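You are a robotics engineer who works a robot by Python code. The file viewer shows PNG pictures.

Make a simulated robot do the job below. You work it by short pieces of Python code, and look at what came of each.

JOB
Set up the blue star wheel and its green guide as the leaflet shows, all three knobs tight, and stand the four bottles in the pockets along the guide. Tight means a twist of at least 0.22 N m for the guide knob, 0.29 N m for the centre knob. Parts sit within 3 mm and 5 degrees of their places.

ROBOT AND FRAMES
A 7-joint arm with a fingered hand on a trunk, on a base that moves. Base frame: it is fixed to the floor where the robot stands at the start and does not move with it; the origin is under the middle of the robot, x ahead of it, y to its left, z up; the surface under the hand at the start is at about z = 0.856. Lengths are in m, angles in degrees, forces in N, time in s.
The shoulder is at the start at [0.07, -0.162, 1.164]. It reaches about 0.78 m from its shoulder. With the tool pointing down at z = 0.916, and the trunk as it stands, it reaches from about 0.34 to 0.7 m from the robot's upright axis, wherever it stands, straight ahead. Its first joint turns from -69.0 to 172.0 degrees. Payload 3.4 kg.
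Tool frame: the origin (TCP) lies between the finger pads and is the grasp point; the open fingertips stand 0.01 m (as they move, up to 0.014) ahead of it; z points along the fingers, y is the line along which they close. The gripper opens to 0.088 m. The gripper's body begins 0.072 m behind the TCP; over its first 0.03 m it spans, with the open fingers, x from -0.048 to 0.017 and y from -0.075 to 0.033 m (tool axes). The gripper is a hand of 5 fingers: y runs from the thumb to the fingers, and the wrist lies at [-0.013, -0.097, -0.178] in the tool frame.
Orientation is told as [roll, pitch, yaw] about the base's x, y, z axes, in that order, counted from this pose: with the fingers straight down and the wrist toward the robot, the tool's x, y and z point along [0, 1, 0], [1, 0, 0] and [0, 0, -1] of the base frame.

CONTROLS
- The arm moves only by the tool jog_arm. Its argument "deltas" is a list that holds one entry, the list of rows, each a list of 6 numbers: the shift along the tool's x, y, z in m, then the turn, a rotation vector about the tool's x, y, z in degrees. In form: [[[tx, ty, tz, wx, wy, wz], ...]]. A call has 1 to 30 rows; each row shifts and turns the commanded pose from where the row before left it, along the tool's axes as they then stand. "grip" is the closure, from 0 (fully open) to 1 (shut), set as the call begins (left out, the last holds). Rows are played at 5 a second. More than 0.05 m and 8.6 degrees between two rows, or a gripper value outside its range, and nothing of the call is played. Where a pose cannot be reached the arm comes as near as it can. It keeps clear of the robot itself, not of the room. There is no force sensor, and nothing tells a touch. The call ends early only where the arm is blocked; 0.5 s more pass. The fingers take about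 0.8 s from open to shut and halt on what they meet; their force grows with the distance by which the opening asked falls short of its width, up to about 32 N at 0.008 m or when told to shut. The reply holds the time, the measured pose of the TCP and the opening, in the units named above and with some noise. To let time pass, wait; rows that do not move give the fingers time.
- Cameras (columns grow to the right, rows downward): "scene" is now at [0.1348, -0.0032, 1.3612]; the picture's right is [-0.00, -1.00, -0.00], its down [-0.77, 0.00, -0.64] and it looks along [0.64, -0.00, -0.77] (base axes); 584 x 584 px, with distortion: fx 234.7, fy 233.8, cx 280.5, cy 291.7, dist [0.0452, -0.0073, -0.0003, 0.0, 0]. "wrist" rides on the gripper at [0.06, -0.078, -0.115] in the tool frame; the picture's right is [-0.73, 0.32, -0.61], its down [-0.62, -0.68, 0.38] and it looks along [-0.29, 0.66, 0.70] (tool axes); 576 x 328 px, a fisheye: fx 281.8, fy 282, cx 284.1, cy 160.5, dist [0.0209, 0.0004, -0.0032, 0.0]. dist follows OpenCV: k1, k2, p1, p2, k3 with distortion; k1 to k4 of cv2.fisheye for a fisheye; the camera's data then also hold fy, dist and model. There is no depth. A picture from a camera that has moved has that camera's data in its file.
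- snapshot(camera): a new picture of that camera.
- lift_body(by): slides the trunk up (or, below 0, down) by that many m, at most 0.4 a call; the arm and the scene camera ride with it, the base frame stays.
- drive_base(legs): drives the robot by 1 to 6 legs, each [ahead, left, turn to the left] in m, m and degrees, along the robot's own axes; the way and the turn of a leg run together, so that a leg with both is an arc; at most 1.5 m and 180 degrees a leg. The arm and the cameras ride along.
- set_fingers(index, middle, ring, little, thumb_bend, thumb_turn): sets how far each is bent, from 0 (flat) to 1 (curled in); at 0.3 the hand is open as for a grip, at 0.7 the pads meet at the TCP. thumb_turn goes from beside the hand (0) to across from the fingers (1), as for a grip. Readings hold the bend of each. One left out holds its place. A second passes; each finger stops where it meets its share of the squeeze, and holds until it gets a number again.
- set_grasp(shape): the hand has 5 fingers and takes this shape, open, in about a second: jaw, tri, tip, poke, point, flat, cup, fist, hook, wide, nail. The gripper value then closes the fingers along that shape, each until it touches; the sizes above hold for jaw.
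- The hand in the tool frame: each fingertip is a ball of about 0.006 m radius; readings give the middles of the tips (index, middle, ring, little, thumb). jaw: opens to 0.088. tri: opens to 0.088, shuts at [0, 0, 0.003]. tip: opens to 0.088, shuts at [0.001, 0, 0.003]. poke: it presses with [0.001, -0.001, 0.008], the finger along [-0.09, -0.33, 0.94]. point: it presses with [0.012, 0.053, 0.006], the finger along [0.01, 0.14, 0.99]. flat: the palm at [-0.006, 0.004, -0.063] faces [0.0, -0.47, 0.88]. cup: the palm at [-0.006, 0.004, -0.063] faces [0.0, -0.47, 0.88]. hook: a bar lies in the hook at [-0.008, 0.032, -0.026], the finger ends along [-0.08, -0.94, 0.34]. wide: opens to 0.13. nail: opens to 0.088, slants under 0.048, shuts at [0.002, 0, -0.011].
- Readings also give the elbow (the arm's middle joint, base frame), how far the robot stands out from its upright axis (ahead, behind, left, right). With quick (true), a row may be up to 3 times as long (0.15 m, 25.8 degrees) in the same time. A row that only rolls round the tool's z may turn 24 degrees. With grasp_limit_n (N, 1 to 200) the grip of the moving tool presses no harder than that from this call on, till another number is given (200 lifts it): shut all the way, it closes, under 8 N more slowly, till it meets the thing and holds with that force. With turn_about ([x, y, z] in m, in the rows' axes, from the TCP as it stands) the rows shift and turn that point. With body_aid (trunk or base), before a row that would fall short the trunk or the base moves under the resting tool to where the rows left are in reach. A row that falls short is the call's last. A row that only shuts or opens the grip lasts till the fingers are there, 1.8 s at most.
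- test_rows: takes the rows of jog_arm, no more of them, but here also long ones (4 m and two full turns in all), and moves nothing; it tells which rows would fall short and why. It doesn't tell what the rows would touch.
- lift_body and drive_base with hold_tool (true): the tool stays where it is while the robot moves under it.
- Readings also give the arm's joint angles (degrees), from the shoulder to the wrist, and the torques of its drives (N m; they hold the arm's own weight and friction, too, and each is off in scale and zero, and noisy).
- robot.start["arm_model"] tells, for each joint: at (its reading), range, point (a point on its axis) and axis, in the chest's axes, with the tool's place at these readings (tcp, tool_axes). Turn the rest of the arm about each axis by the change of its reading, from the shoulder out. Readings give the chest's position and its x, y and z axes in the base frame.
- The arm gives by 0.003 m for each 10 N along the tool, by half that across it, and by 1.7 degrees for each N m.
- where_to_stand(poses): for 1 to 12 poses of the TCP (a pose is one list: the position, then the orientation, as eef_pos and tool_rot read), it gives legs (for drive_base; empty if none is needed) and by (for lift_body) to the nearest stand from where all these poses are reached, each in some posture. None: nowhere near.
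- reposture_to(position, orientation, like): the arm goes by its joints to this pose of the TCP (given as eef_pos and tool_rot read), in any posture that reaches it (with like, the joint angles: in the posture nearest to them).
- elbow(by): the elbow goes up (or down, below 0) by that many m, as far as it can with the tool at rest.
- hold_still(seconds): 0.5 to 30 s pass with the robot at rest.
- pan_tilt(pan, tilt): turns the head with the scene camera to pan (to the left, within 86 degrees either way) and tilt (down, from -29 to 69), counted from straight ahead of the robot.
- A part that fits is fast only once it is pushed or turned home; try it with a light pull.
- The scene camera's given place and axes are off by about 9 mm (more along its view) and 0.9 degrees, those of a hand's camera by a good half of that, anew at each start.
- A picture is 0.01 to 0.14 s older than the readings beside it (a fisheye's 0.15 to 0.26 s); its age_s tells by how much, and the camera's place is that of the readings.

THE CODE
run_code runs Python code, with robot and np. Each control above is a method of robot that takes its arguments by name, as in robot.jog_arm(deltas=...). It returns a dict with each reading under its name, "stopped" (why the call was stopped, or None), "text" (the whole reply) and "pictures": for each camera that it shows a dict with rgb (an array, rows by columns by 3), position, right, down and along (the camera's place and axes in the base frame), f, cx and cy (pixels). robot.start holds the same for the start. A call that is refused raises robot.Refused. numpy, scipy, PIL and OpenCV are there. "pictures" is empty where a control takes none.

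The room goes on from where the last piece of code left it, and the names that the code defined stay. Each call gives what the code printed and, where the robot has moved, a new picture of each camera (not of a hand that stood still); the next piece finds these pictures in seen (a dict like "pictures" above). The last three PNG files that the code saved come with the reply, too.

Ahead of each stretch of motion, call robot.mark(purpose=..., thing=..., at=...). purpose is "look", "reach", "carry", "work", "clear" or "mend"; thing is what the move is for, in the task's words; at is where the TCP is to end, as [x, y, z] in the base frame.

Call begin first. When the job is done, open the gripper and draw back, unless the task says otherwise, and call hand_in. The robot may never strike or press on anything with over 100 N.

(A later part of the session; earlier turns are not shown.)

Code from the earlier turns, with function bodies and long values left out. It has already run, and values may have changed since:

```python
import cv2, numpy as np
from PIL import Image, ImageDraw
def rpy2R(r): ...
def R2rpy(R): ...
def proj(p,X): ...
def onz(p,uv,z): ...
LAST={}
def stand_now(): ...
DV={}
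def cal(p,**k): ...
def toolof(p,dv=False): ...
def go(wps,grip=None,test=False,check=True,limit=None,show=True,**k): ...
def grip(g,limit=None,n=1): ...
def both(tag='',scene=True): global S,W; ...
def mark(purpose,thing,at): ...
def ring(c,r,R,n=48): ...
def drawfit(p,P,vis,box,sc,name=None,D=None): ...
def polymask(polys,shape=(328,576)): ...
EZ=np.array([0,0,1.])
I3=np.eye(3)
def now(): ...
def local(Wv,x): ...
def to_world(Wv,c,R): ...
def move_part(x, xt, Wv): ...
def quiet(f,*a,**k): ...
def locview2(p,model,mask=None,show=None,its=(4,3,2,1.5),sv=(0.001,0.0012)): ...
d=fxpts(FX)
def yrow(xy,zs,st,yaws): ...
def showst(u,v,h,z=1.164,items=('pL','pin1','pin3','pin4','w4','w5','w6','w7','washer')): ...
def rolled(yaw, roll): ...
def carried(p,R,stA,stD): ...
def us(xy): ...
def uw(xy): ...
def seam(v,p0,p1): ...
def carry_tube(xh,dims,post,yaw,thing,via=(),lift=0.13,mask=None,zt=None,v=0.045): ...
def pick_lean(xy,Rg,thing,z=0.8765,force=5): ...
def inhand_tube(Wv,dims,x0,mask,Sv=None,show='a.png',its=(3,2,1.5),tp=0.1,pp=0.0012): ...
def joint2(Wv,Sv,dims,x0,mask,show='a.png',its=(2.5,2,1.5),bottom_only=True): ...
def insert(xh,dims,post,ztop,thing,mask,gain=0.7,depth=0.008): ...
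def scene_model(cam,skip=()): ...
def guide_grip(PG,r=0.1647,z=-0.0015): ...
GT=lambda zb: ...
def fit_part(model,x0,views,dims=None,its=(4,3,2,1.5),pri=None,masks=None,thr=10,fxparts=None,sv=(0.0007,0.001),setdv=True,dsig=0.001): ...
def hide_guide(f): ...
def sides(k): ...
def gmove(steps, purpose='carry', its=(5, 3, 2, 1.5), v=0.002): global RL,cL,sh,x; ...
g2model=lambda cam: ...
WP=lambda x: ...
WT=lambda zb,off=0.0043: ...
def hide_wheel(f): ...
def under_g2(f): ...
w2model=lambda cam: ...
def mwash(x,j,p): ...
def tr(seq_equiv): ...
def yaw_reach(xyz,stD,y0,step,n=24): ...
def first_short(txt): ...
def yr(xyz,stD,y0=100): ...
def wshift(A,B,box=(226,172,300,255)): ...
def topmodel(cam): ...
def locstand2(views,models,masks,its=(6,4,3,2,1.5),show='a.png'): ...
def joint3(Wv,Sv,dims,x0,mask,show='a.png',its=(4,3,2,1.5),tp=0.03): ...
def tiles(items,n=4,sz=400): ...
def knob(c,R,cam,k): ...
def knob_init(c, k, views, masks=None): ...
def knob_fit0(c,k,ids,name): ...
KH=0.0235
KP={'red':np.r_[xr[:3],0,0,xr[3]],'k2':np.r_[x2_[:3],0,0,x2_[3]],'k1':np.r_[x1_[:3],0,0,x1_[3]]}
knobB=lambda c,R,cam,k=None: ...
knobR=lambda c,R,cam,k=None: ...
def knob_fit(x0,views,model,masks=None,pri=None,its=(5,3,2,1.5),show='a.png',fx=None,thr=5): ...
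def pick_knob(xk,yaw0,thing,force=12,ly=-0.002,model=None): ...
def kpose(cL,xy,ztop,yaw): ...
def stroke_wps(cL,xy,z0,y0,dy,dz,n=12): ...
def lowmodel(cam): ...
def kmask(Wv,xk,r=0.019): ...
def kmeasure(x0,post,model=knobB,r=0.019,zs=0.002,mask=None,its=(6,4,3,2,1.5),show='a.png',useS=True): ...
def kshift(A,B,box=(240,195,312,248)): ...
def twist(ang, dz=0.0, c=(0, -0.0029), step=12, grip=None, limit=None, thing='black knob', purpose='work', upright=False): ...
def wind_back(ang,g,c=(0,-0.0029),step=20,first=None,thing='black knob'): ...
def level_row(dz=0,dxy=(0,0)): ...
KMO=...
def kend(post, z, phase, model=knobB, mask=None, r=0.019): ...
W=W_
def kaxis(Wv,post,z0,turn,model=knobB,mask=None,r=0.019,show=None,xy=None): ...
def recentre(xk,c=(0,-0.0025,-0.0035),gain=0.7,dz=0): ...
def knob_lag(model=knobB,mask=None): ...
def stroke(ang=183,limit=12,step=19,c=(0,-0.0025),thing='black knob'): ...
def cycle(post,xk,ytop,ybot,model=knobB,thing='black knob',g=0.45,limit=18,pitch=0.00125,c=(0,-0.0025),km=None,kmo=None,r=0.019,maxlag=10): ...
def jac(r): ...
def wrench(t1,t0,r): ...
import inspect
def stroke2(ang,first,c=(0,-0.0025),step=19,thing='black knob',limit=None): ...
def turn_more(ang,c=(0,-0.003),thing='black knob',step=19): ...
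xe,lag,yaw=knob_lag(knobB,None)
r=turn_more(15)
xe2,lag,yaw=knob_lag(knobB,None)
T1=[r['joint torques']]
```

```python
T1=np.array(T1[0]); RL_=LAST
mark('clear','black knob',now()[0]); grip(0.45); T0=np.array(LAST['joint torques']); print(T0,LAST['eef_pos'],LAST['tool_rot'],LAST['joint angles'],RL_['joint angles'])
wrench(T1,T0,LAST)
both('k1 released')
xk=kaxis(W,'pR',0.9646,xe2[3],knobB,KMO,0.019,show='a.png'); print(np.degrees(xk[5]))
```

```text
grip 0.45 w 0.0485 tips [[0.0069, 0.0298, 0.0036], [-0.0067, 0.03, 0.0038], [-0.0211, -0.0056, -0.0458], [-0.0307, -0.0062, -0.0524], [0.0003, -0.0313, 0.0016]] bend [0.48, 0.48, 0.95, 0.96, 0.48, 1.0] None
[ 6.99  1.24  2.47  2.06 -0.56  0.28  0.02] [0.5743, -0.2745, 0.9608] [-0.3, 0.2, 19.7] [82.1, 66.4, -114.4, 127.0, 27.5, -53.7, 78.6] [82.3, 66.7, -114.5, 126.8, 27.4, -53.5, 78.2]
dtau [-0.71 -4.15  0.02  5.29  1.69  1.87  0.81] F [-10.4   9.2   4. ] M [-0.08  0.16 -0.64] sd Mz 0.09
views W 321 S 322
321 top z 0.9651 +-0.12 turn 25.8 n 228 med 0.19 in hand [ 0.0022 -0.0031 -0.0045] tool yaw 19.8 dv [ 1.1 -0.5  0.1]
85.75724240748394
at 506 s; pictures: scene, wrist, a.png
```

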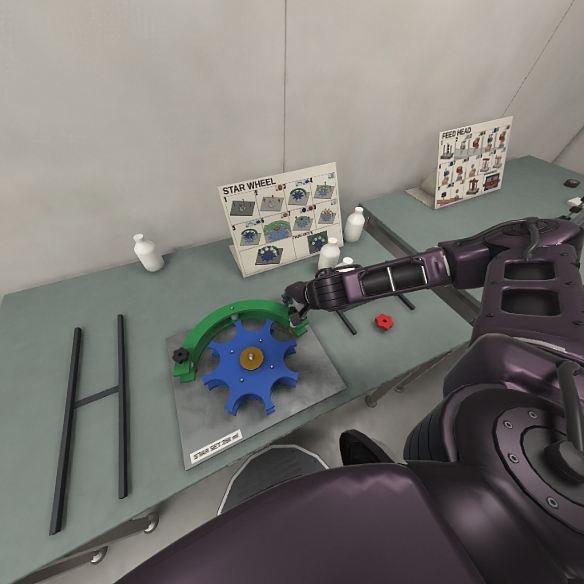

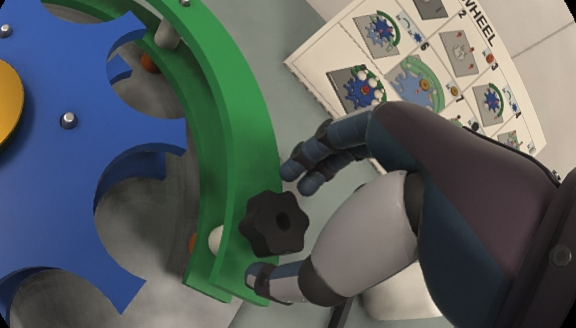

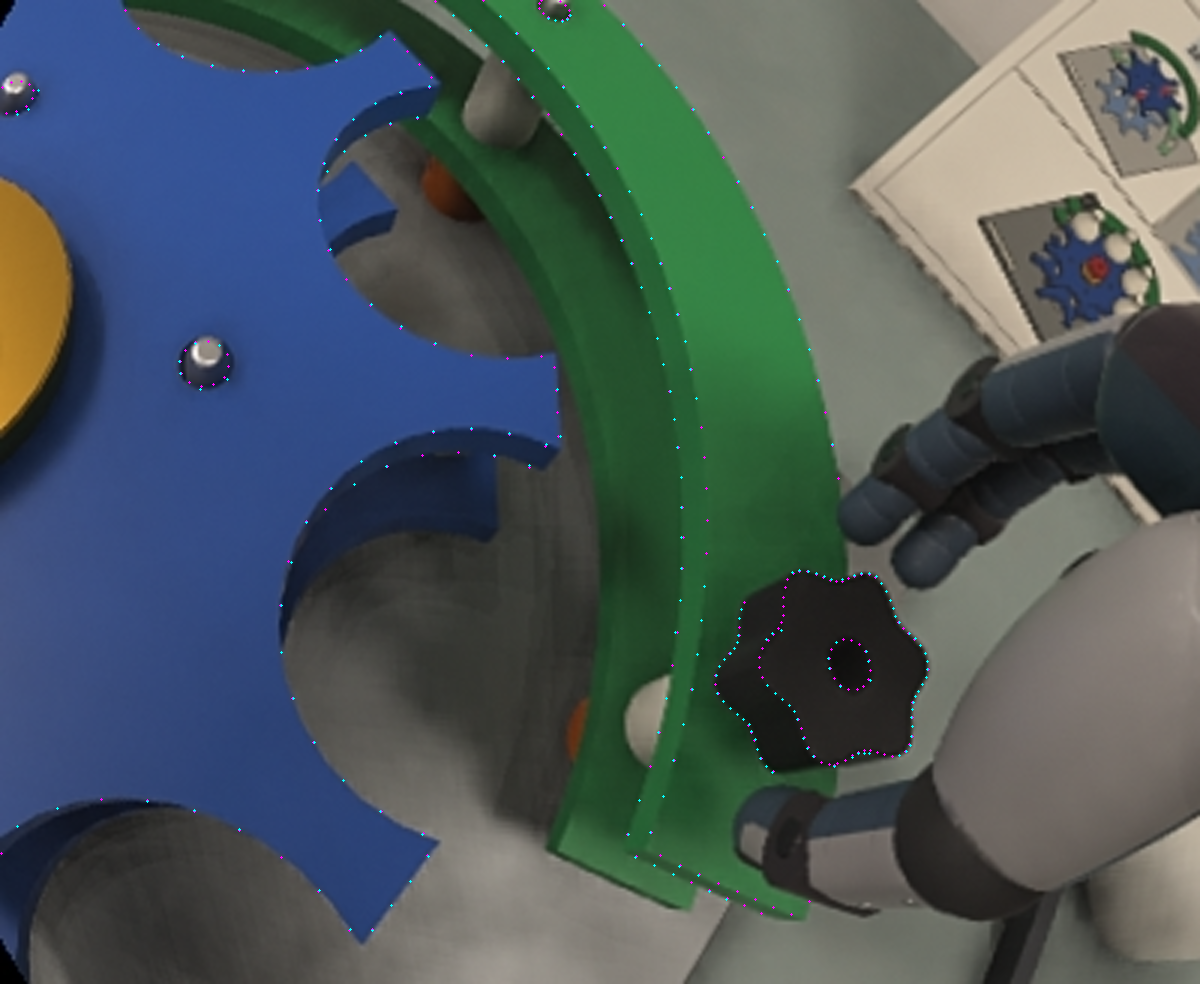

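```python
p,R=now(); k=KP['red']; NOW0=now(); STA=stand_now()
for yaw in (21.5,81.5,141.5):
    Rg=rpy2R((0,0,yaw))
    wps=[(p+[0,0,0.045],R),(np.array([0.555,-0.40,1.02]),rpy2R((0,0,(yaw+20)/2))),(np.r_[k[:2],0.96],Rg),(np.r_[k[:2],0.872],Rg)]
    print(yaw); go(wps,test=True)
    for y1 in (270,290):
        w2=wps+[(np.r_[k[:2],0.95],Rg),(np.array([0.53,-0.42,1.04]),rpy2R((0,0,yaw+(y1-yaw)*0.33))),(np.array([0.49,-0.26,1.04]),rpy2R((0,0,yaw+(y1-yaw)*0.7))),(np.r_[d['hub'],1.01],rpy2R((0,0,y1))),(np.r_[d['hub'],0.97],rpy2R((0,0,y1)))]+[(np.r_[d['hub'],0.97],rpy2R((0,0,y1-60*j))) for j in range(1,6)]
        try: print('   ',y1,tr(w2).split('\n')[0])
        except Exception as e: print('   ',y1,e)
```

```text
21.5
13 rows: every row is in reach
    270 would fall short: row 14 (row 14: joint 6, 7 at its end (1 is at the shoulder); short by 0.001 m and 6.0 degrees; another posture of the arm reaches the last pose; with body_aid the robot looks for a place from which the rows are in reach)
    290 every row is in reach
81.5
15 rows: every row is in reach
    270 would fall short: row 6, 7, 14 (row 6: joint 3, 6 at its end (1 is at the shoulder); short by 0.01 m and 4.0 degrees; another posture of the arm reaches the last pose; with body_aid the robot looks for a place from which the rows are in reach)
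    290 would fall short: row 6, 7 (row 6: joint 3, 6 at its end (1 is at the shoulder); short by 0.026 m and 12.0 degrees; another posture of the arm reaches the last pose; with body_aid the robot looks for a place from which the rows are in reach)
141.5
23 rows: would fall short: row 18, 19 (row 18: joint 3, 6 at its end (1 is at the shoulder); short by 0.005 m and 2.0 degrees; no clear posture reaches the last pose from here; it does with the base 0.1 m ahead and 0.0 to the left; it does with the tool turned by [-9.0, -12.0, 0.0] degrees about the base axes; with body_aid the robot looks for a place from which the rows are in reach)
    270 would fall short: row 3, 4, 5, 6, 7, 14 (row 3: joint 3, 6 at its end (1 is at the shoulder); short by 0.031 m and 12.0 degrees; another posture of the arm reaches the last pose; with body_aid the robot looks for a place from which the rows are in reach)
    290 would fall short: row 3, 4, 5, 6, 7 (row 3: joint 3, 6 at its end (1 is at the shoulder); short by 0.031 m and 12.0 degrees; another posture of the arm reaches the last pose; with body_aid the robot looks for a place from which the rows are in reach)
at 506 s; pictures: scene, wrist
```

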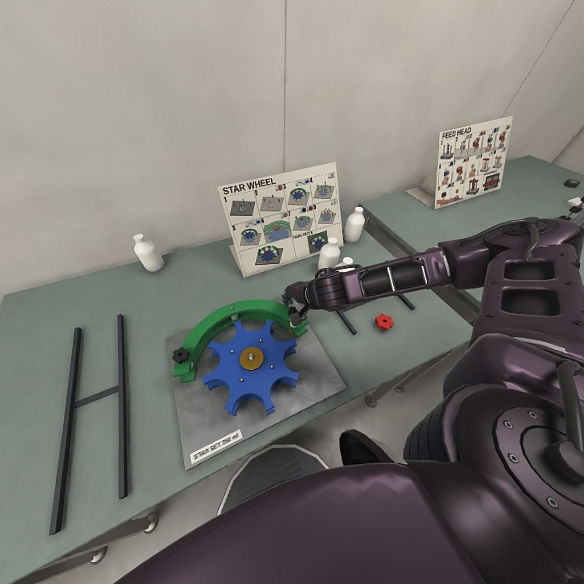

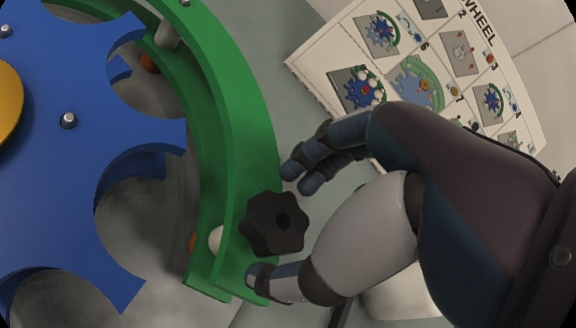

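```python
p,R=now(); k=KP['red']; Rg=rpy2R((0,0,21.5)); tg=np.r_[k[:2],0.914]
wps=[(p+[0,0,0.04],R),(np.array([0.555,-0.40,1.005]),Rg),(np.r_[k[:2],0.96],Rg),(tg,Rg)]
mark('reach','red knob',tg); go(wps,grip=0.25)
both('red hover')
xk=knob_fit(KP['red'],[W],knobR,its=(7,5,3,2,1.5)); print(local(W,xk)[0])
```

```text
t 509.8 at [ 0.5443 -0.5446  0.9139] [-0.12 -0.03 21.33] err mm [ 0.2  1.3 -0.1] deg [-0.1  -0.07 -0.17] w 0.065 
   q [75.8, 96.6, -118.7, 98.1, 101.8, -11.1, -21.6] el [0.2679, -0.6104, 1.2701] tq [2.18, 2.98, 2.74, -0.06, -0.05, 0.48, 0.12]
views W 323 S 324
pose [ 0.5439 -0.5451  0.8773] [-0.05  0.13 51.63] [] [75] med 0.14 inl 1.00 sd [0.18 0.13 0.3  0.17 0.21 0.26] dv [[-0.0, 0.0, -0.0]]
[-0.0002 -0.0006  0.0366]
at 510 s; pictures: scene, wrist, a.png
```

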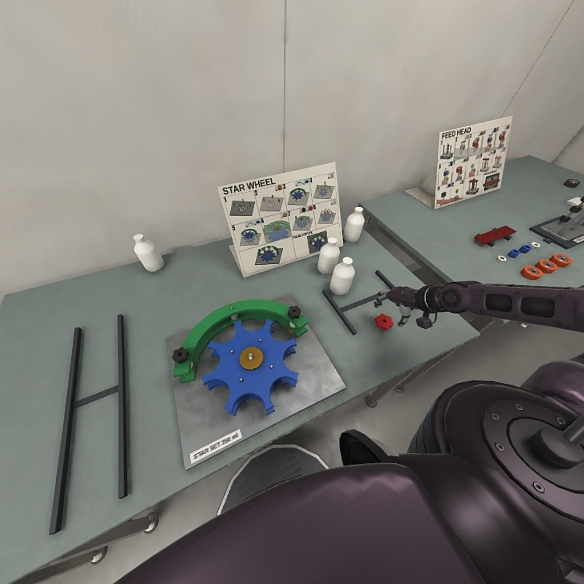

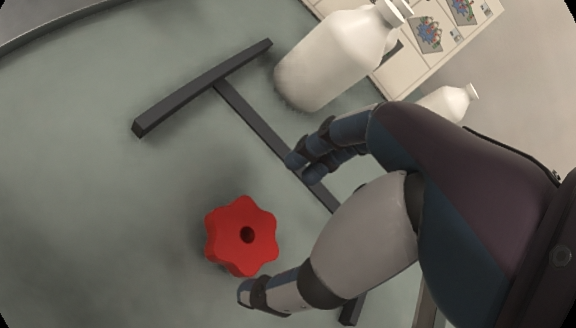

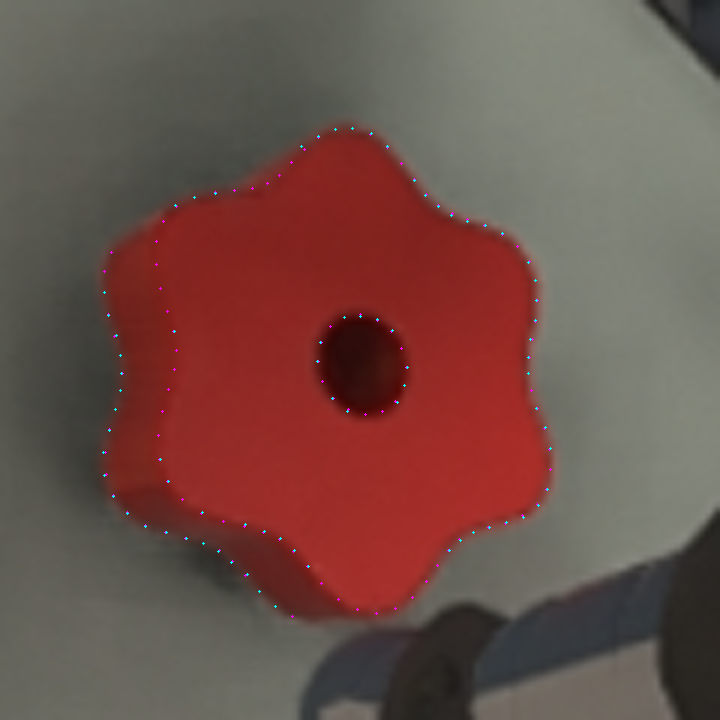

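```python
x_=xk.copy(); x_[2]=0.8768
pick_knob(x_,21.5,'red knob',force=14)
Image.fromarray(W['rgb'][130:328,190:400]).resize((1260,1188),Image.LANCZOS).save('b.png')
print(LAST['fingertips'])
```

```text
t 511.8 at [ 0.5465 -0.5439  0.8734] [-0.08  0.06 21.78] err mm [ 0.8  0.5 -0.2] deg [-0.1   0.03  0.15] w 0.065 
   q [79.2, 89.3, -131.7, 91.5, 164.8, -3.5, -82.0] el [0.3014, -0.6016, 1.2636] tq [3.01, 1.84, 2.21, -0.38, -0.02, 0.07, 0.14]
grip 1.0 w 0.0386 tips [[0.0073, 0.0263, 0.0037], [-0.0087, 0.0258, 0.0023], [-0.0213, -0.0055, -0.0504], [-0.0297, -0.0055, -0.055], [-0.0004, -0.0251, 0.0018]] bend [0.52, 0.52, 0.97, 0.99, 0.55, 1.0] None
views W 325 S 326
[[0.0073, 0.0263, 0.0037], [-0.0087, 0.0258, 0.0023], [-0.0213, -0.0055, -0.0504], [-0.0297, -0.0055, -0.055], [-0.0004, -0.0251, 0.0018]]
at 514 s; pictures: scene, wrist, b.png
```

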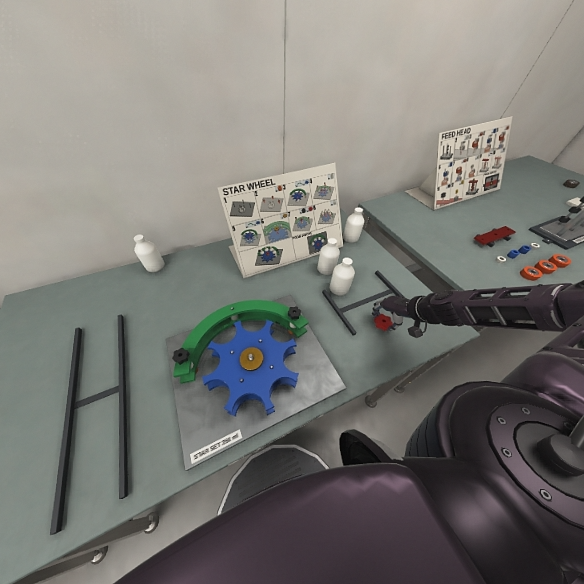

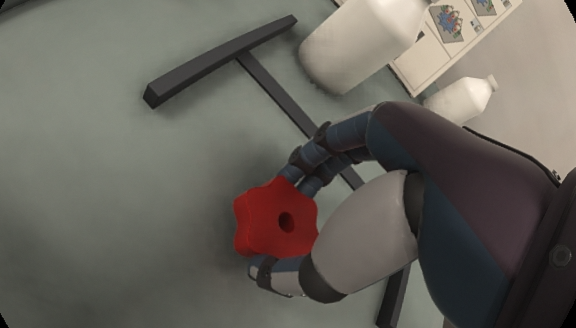

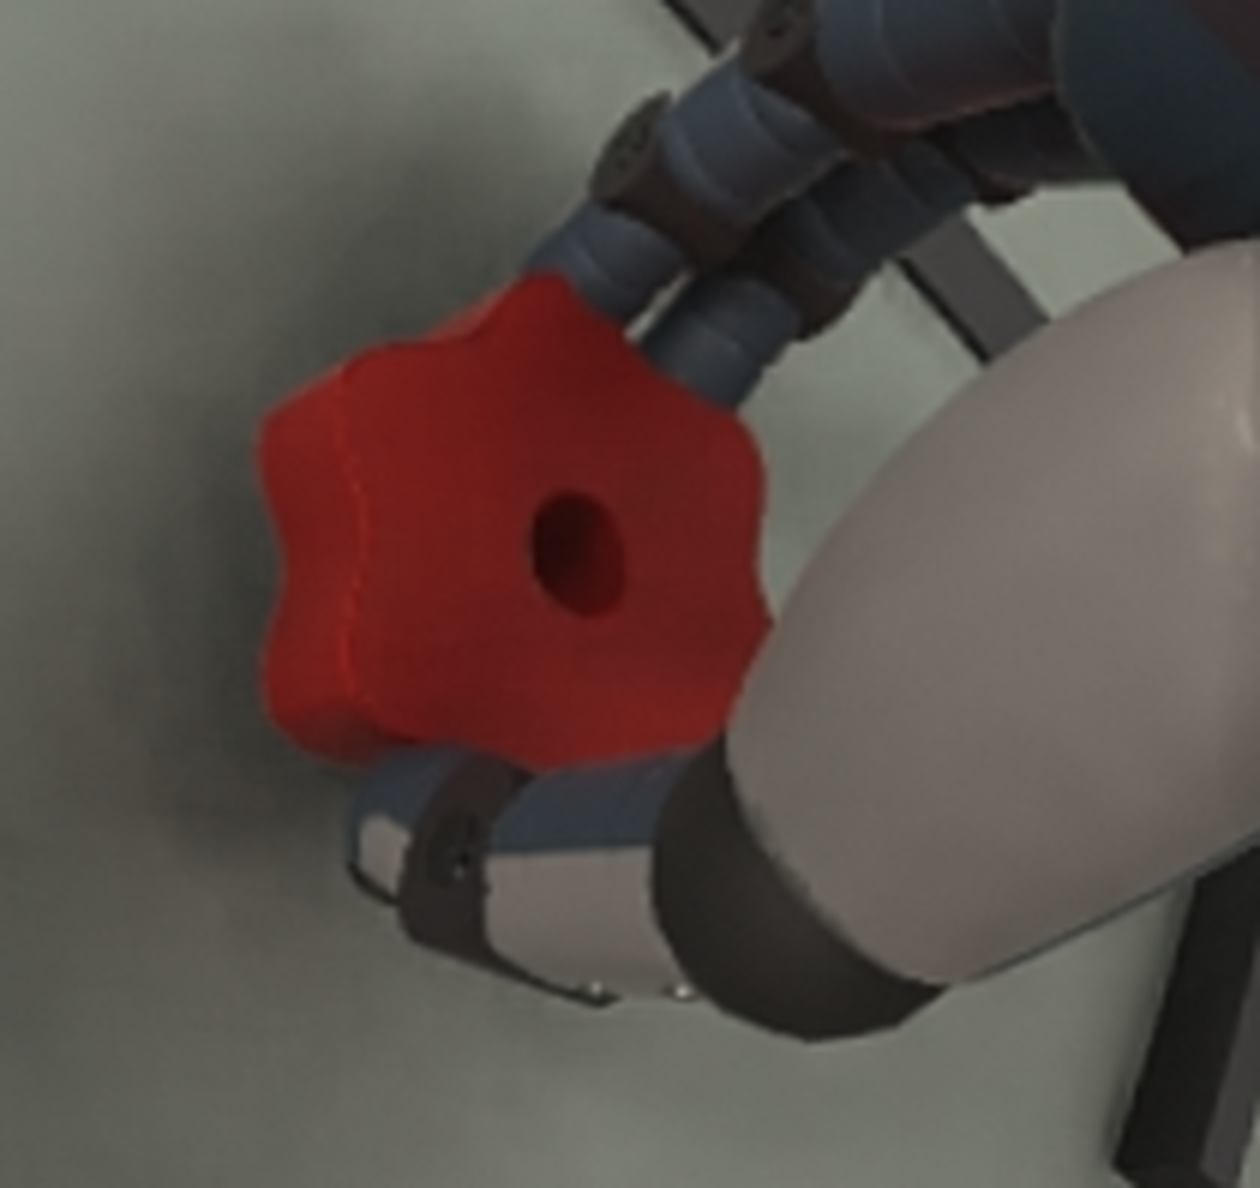

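```python
poly=np.array([(330,800),(385,730),(470,725),(540,750),(685,725),(705,715),(750,595),(825,495),(955,365),(1100,265),(1260,225),(2300,225),(2300,1188),(330,1188)])/6+[190,130]
KMR=polymask([poly.astype(np.float32)])
xk=knob_fit(xk,[W],knobR,masks=[KMR],pri=lambda x:np.r_[(x[2]-0.8768)/0.0015,x[3:5]/0.02]); cL,RL=local(W,xk); print(cL,R2rpy(toolof(W,True)[1]))
p,R=now()
for y1 in (290,280):
    tg,Rg=kpose(cL,d['hub'],0.995,y1)
    wps=[(p+[0,0,0.06],R),(np.array([0.54,-0.44,1.03]),rpy2R((0,0,75))),(np.array([0.515,-0.32,1.04]),rpy2R((0,0,150))),(np.array([0.485,-0.20,1.035]),rpy2R((0,0,230))),(tg+[0,0,0.018],rpy2R((0,0,y1-5))),(tg,Rg)]
    go(wps,test=True)
    NOW0=now(); print(tr(wps+[(np.r_[d['hub'],0.97],rpy2R((0,0,y1-50*j))) for j in range(0,7)]).split('\n')[0])
```

```text
pose [ 0.5447 -0.5453  0.876 ] [ 0.11  0.55 51.27] [] [54] med 0.14 inl 0.93 sd [0.26 0.12 0.34 0.46 0.37 0.32] dv [[0.0, -0.0, 0.0]]
[-0.0005 -0.0012 -0.0028] [ 0.0258  0.1574 21.7476]
42 rows: every row is in reach
every row is in reach
41 rows: every row is in reach
every row is in reach
at 514 s; pictures: scene, wrist, a.png
```

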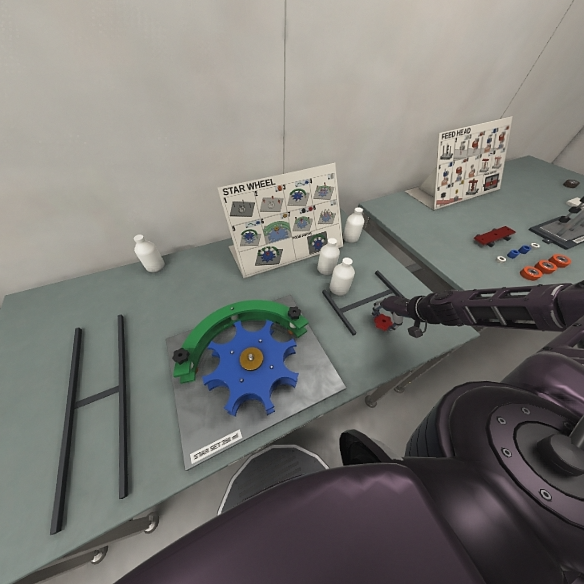

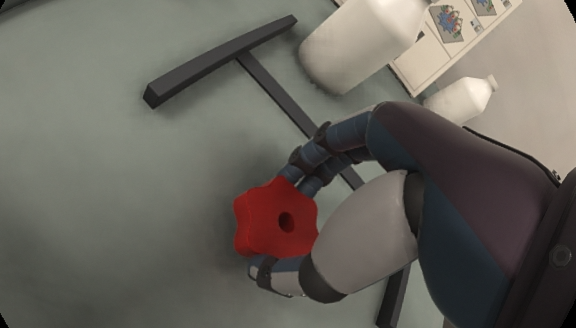

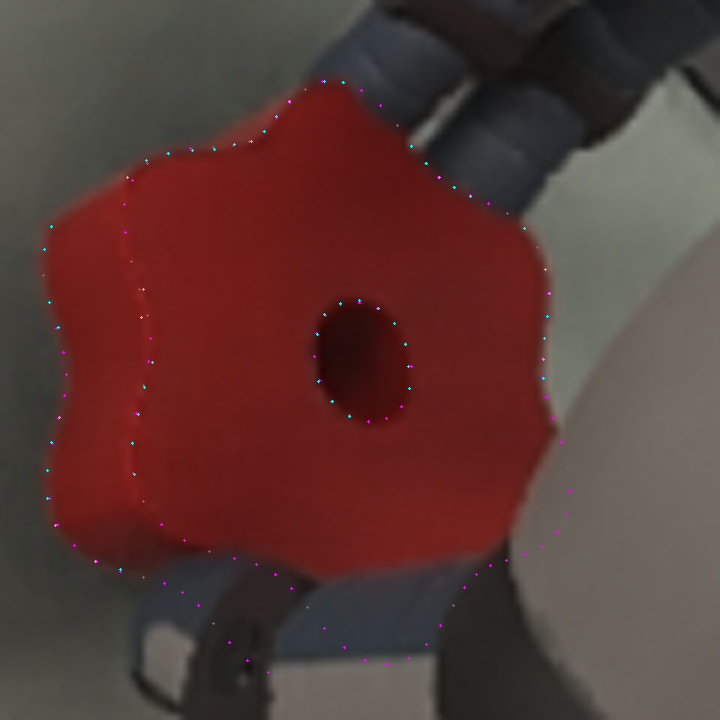

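```python
p,R=now(); y1=285
tg,Rg=kpose(cL,d['hub'],0.995,y1)
wps=[(p+[0,0,0.06],R),(np.array([0.54,-0.44,1.03]),rpy2R((0,0,75))),(np.array([0.515,-0.32,1.04]),rpy2R((0,0,150))),(np.array([0.485,-0.20,1.035]),rpy2R((0,0,230))),(tg+[0,0,0.018],rpy2R((0,0,y1-5))),(tg,Rg)]
mark('carry','red knob',tg); go(wps)
both('red over stud')
xk=kmeasure(to_world(W,cL,RL),'hub',model=knobR,r=0.027,mask=KMR,useS=False)
q=cal(W); P=np.vstack([ring(np.r_[d['hub'],z],0.005,I3)[0] for z in (0.9485,0.9637)]+[ring(np.r_[d['hub'],0.9485],0.03,I3)[0]])
P2,T2,v2=lowmodel(q['position'])
drawfit(q,np.vstack([P,P2]),np.r_[np.ones(len(P),bool),v2],(100,100,400,328),5,'b.png'); print(DV[W['id']]*1000)
```

```text
t 524.3 at [ 0.4738 -0.1471  0.9939] [ -0.12   0.13 -75.12] err mm [1.  0.5 1.7] deg [ 0.1   0.15 -0.12] w 0.0378 
   q [109.1, -0.7, -135.3, 116.0, 99.8, -77.4, -169.1] el [0.5025, -0.2197, 1.3673] tq [10.17, 1.43, 1.42, 0.03, -0.03, -0.4, 0.16]
views W 327 S 328
pose [ 0.4725 -0.1457  0.9972] [  0.72  -0.14 -44.94] [] [53] med 0.14 inl 0.94 sd [0.14 0.27 0.35 0.39 0.5  0.38] dv [[0.0, 0.0, -0.0]]
in hand [ 0.0011 -0.0041 -0.0031] top off mm [0.5 1. ] top z 0.9972 turn -44.9 tool yaw -75.1
[-1.8656 -3.2887  0.7932  5.0609 -3.7059  0.4199]
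at 524 s; pictures: scene, wrist, a.png, b.png
```

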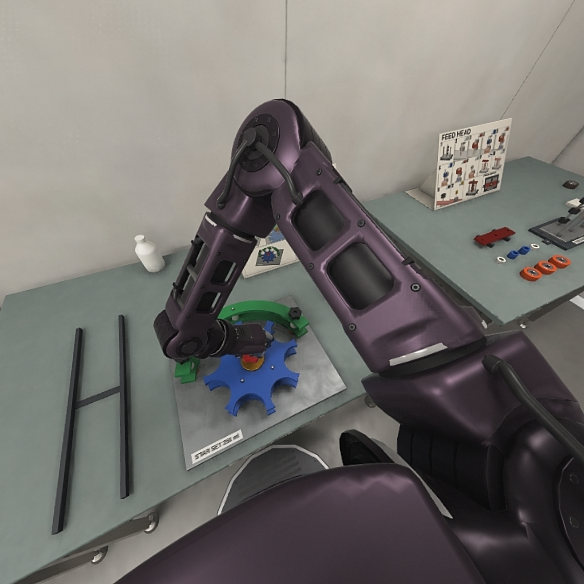

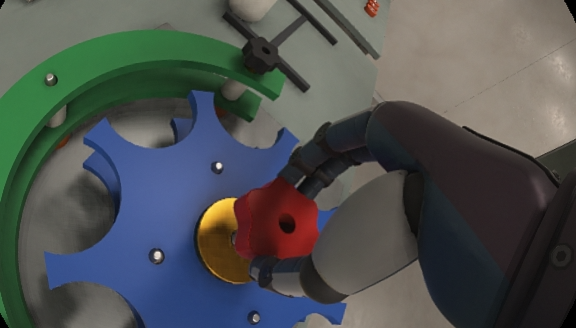

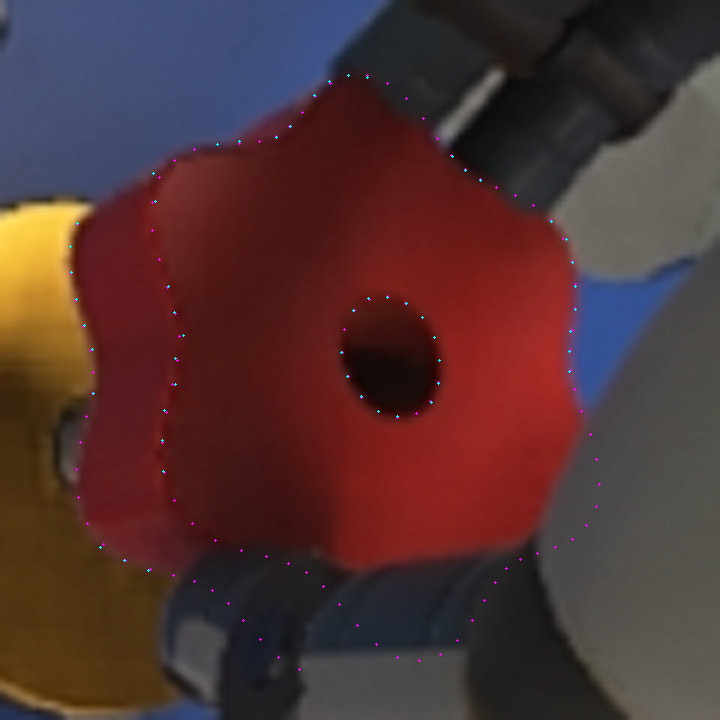

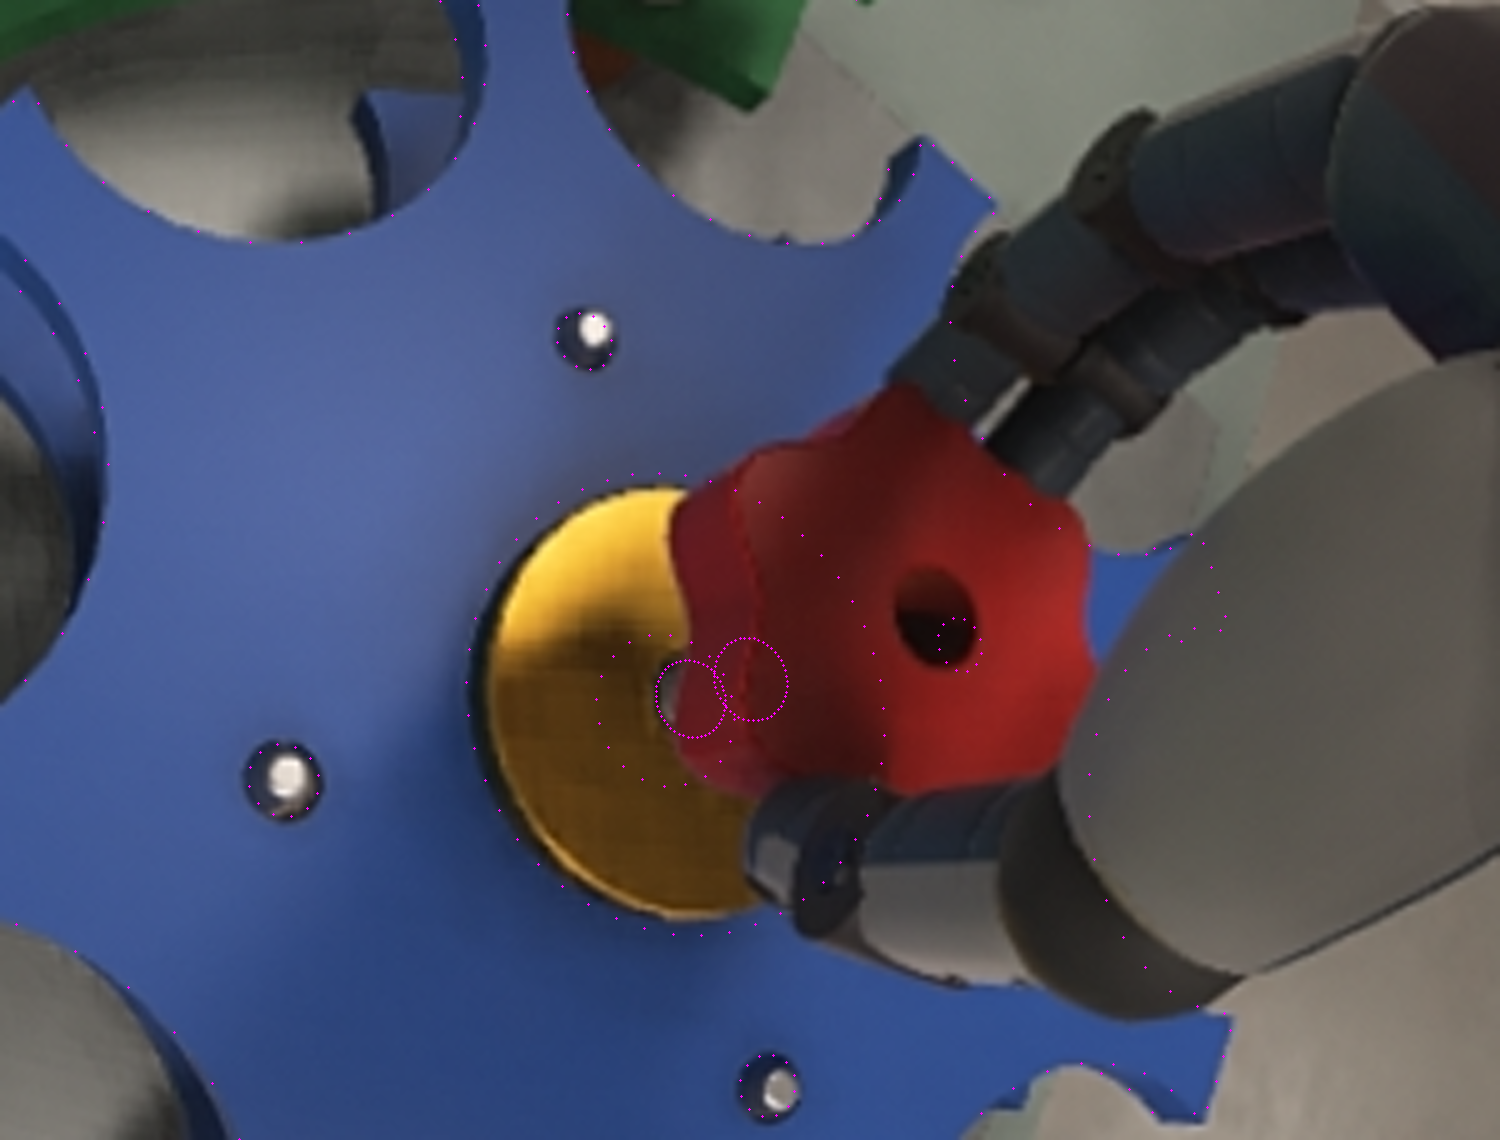

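```python
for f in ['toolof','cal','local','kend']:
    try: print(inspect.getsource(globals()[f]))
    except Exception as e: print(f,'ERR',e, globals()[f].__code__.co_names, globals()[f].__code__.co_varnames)
print(toolof(W,True)[0],toolof(W,False)[0],now()[0],cal(W)['position'],cal(W,dv=np.zeros(6))['position'])
q0=cal(W,dv=np.zeros(6)); print(onz(q0,proj(cal(W),xk[:3])[0],xk[2]))
```

```text
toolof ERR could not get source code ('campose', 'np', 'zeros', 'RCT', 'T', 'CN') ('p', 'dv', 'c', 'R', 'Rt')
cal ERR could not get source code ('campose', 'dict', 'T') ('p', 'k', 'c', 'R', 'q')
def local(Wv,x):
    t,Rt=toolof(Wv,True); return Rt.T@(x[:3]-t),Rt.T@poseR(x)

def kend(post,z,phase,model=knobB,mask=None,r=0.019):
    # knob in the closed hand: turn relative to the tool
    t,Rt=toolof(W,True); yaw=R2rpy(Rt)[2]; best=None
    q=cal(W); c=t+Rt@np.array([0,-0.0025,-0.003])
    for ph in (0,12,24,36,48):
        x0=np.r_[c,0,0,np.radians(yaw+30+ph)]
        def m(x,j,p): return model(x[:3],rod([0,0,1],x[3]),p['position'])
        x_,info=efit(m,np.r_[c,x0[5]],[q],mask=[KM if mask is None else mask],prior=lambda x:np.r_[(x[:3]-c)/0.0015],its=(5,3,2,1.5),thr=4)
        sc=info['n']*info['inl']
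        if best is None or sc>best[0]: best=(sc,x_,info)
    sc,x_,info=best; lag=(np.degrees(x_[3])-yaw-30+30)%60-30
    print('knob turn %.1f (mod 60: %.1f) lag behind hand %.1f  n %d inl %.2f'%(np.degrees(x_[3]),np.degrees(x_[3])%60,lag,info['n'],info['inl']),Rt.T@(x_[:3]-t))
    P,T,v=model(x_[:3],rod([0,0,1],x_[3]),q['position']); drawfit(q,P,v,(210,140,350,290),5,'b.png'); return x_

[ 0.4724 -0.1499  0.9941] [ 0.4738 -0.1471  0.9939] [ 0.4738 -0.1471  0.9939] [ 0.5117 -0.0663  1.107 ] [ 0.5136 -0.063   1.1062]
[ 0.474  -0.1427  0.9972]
at 524 s; pictures: none, as the robot has not moved
```

```python
def kmeasure2(cL,RL,post,model=knobR,r=0.027,mask=None,show='a.png',zs=0.0007):
    DV[W['id']]=np.zeros(6); x0=to_world(W,cL,RL); t,Rt=toolof(W,True)
    x_=knob_fit(x0,[W],model,masks=[KMR if mask is None else mask],its=(6,4,3,2,1.5),pri=lambda x,z=x0[2]:np.r_[(x[2]-z)/zs,x[3:5]/0.02],show=show)
    c,Rl=local(W,x_); km=kmask(W,x_,r)
    locview2(W,lowmodel,km,None,(7,5,3,2,1.5),(0.002,0.002)); x=to_world(W,c,Rl)
    print('in hand',c,'top off mm',((x[:2]-d[post])*1000).round(1),'top z %.4f'%x[2],'tilt',np.degrees(x[3:5]).round(2),'turn %.1f'%np.degrees(x[5]),'tool',R2rpy(toolof(W,True)[1]))
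    return x,c,Rl
xk,c1,R1=kmeasure2(cL,RL,'hub')
# stud and washer seen in this view
q=cal(W); P=np.vstack([ring(np.r_[d['hub'],z],0.005,I3)[0] for z in (0.9485,0.9637)]+[ring(np.r_[d['hub'],0.9485],0.0275,I3)[0],ring(xk[:3]-EZ*KH,0.0052,I3)[0]])
drawfit(q,P,np.ones(len(P),bool),(180,170,330,300),8,'b.png')
```

```text
pose [ 0.4725 -0.1457  0.9972] [  0.77   0.03 -45.05] [] [49] med 0.13 inl 0.96 sd [0.14 0.25 0.33 0.39 0.5  0.38] dv [[-0.0, 0.0, -0.0]]
loc 327 [-2.51 -3.62  1.03  0.4  -0.32  0.12] 209 0.18 0.95 [0.28 0.19 0.15]
in hand [-0.0009 -0.0017 -0.0033] top off mm [-1.2 -2. ] top z 0.9974 tilt [ 1.17 -0.29] turn -44.9 tool [  0.2919   0.4349 -74.9975]
at 524 s; pictures: a.png, b.png
```

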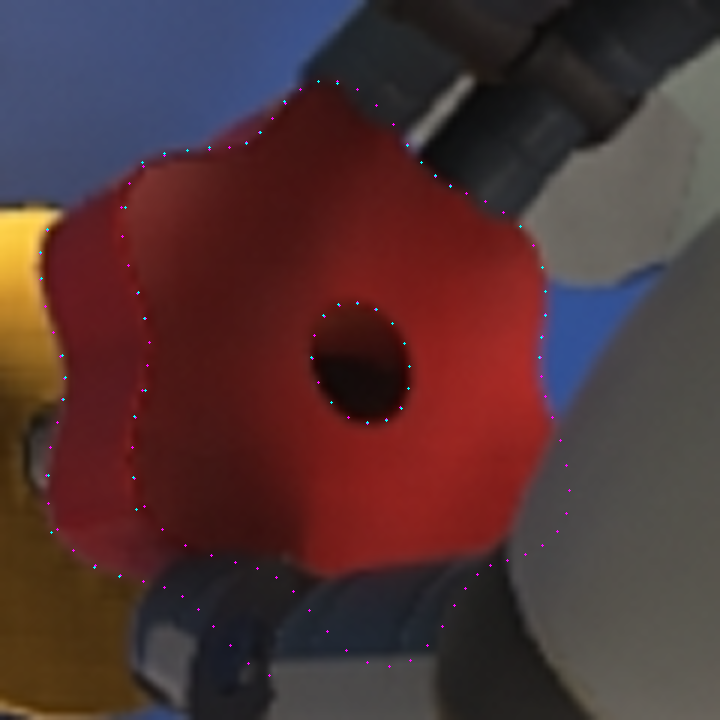

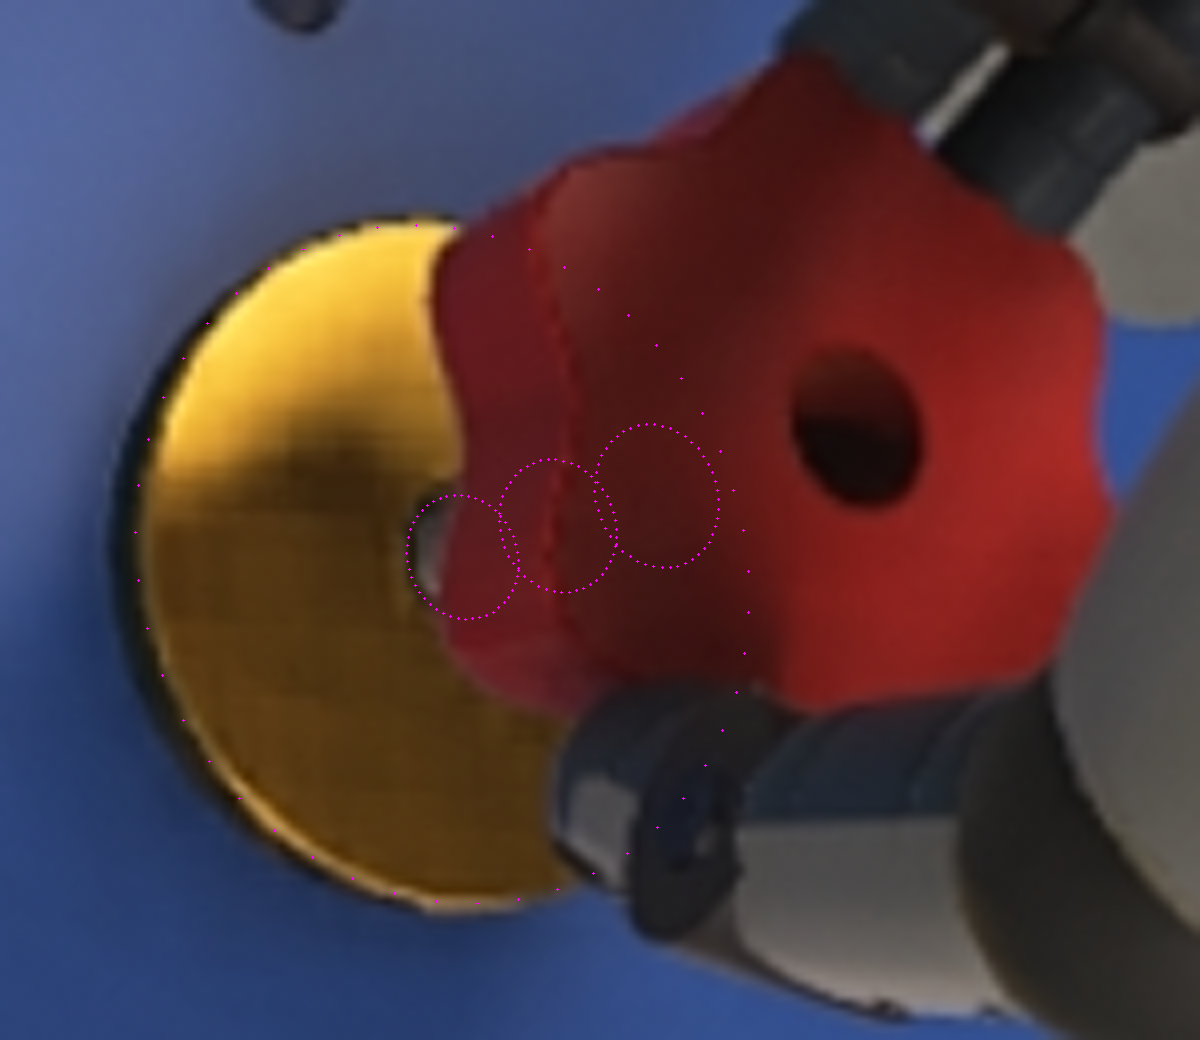

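```python
cL,RL=c1,R1; x1=xk.copy(); x1[3:5]=np.radians([0.4,0.1])
a,Ra=move_part(x1,np.r_[d['hub'],0.991,0,0,xk[5]],W); b,Rb=move_part(x1,np.r_[d['hub'],0.9785,0,0,xk[5]],W)
print(LAST['joint torques'])
mark('carry','red knob',b); go([(a,Ra),(b,Rb)],v=0.006,vend=0.003,blend=0.002)
both('red on stud')
xk,c1,R1=kmeasure2(cL,RL,'hub',zs=0.0015)
```

```text
[10.17, 1.43, 1.42, 0.03, -0.03, -0.4, 0.16]
t 525.6 at [ 0.4735 -0.1456  0.9762] [ -0.21  -0.34 -75.29] err mm [-1.5 -0.4  1.1] deg [-0.09  0.07 -0.17] w 0.0378 
   q [106.2, -1.8, -136.6, 113.6, 98.3, -77.1, -168.8] el [0.504, -0.212, 1.3516] tq [9.04, 1.03, 0.92, 0.3, 0.12, -0.1, 0.04]
views W 329 S 330
pose [ 0.4723 -0.1433  0.9801] [  0.62  -0.76 -45.31] [] [47] med 0.13 inl 0.96 sd [0.15 0.27 0.35 0.38 0.5  0.37] dv [[0.0, -0.0, -0.0]]
loc 329 [-0.41 -2.9   2.55  0.35 -0.06  0.11] 202 0.16 0.93 [0.18 0.18 0.15]
in hand [-0.0006 -0.0025 -0.0039] top off mm [0.2 1. ] top z 0.9821 tilt [ 0.98 -0.82] turn -45.2 tool [ -0.0609  -0.0208 -75.1713]
at 526 s; pictures: scene, wrist, a.png
```

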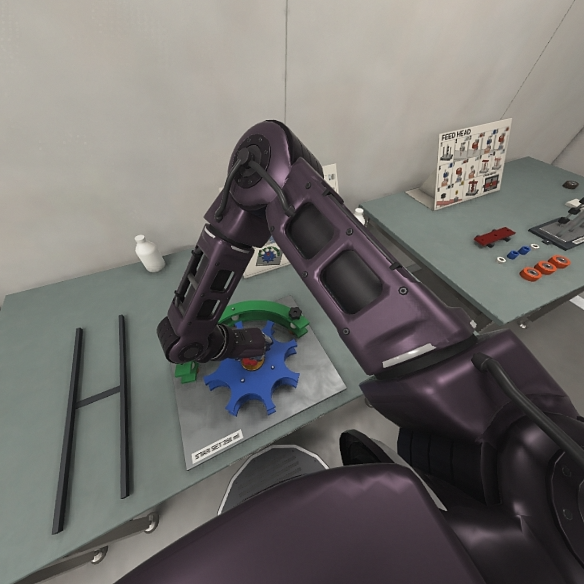

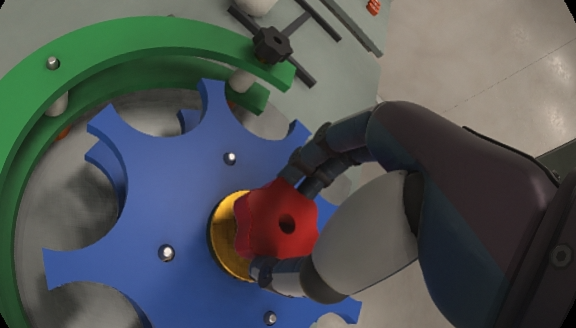

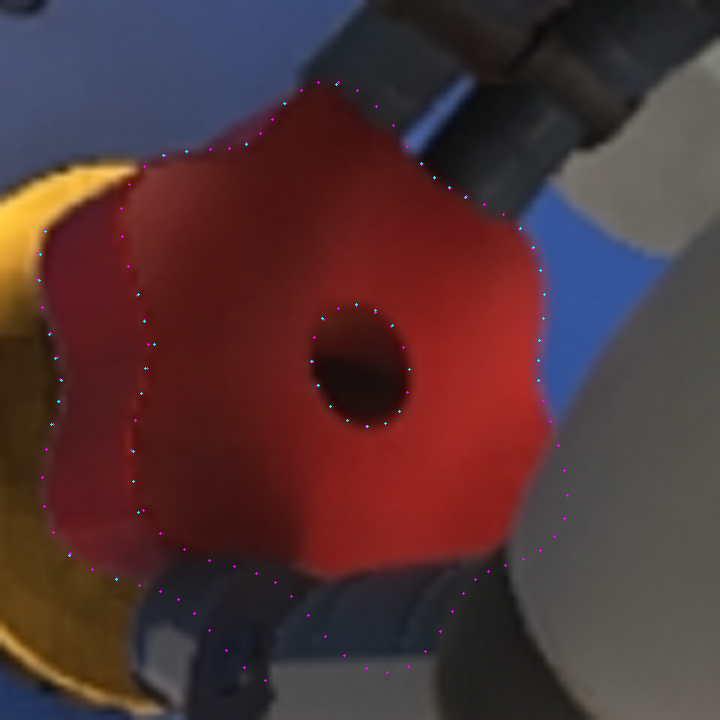

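```python
stroke2(280,[0,0,0.0003,0,0,0],c=(-0.0005,-0.0015),thing='red knob')
both('red first stroke')
xk,c1,R1=kmeasure2(cL,RL,'hub',zs=0.0015)
```

```text
stroke t 529.8 [0.4739, -0.1441, 0.9749] [0.0, 0.0, 5.1] w 0.0372 stop None tq [10.09, -0.32, 1.52, 0.47, -0.36, -0.56, 0.11] tips [[0.0059, 0.0247, 0.0031], [-0.0068, 0.0248, 0.0031], [0.0003, -0.028, 0.0027]] q [103.2, 13.2, -141.4, 139.8, 34.3, -81.0, 149.7]
views W 331 S 332
pose [ 0.4702 -0.1453  0.9783] [-0.36 -0.05 37.27] [] [47] med 0.21 inl 1.00 sd [0.24 0.16 0.35 0.53 0.42 0.39] dv [[0.0, 0.0, -0.0]]
loc 331 [-0.27 -2.07  0.62  0.13 -0.12  0.84] 183 0.11 0.93 [0.15 0.21 0.16]
in hand [-0.0001 -0.0032 -0.0034] top off mm [-1.1  0.7] top z 0.9790 tilt [-0.23 -0.18] turn 38.1 tool [ 0.0835 -0.1292  6.0004]
at 530 s; pictures: scene, wrist, a.png
```

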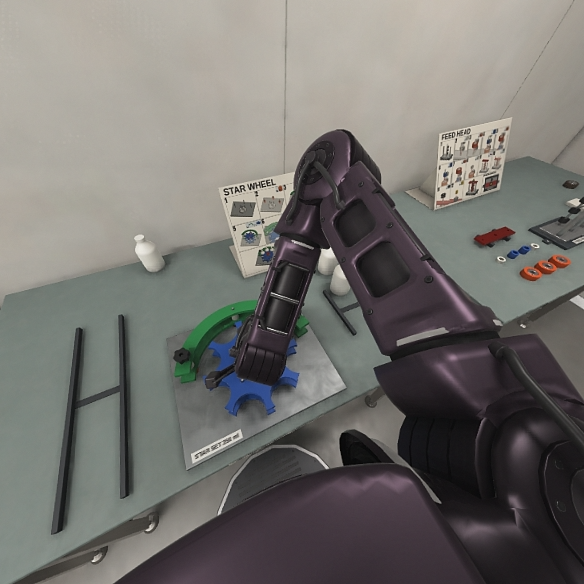

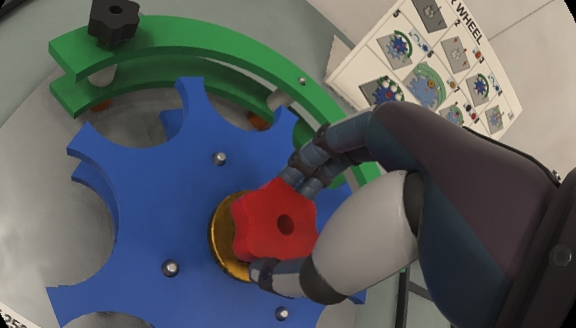

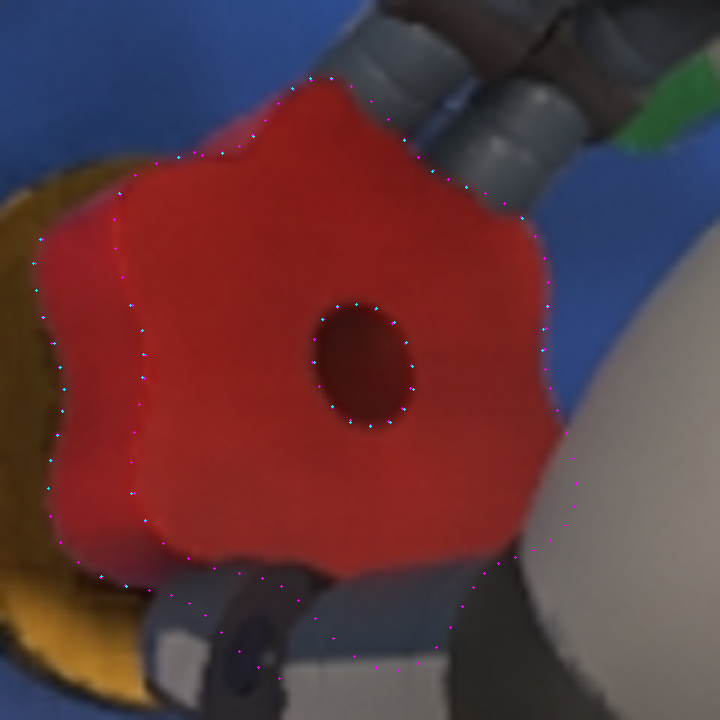

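```python
wind_back(242,0.25,c=(0,-0.0025),first=[0,0,0.001,0,0,0],thing='red knob')
both('red back')
Image.fromarray(W['rgb'][110:328,190:400]).resize((1260,1308),Image.LANCZOS).save('b.png')
```

```text
t 534.7 [0.4728, -0.1463, 0.9736] [0.2, -0.2, -113.0] w 0.0654 stop None q [100.4, 5.8, -131.0, 102.3, 114.5, -81.0, -152.7]
views W 333 S 334
at 535 s; pictures: scene, wrist, b.png
```

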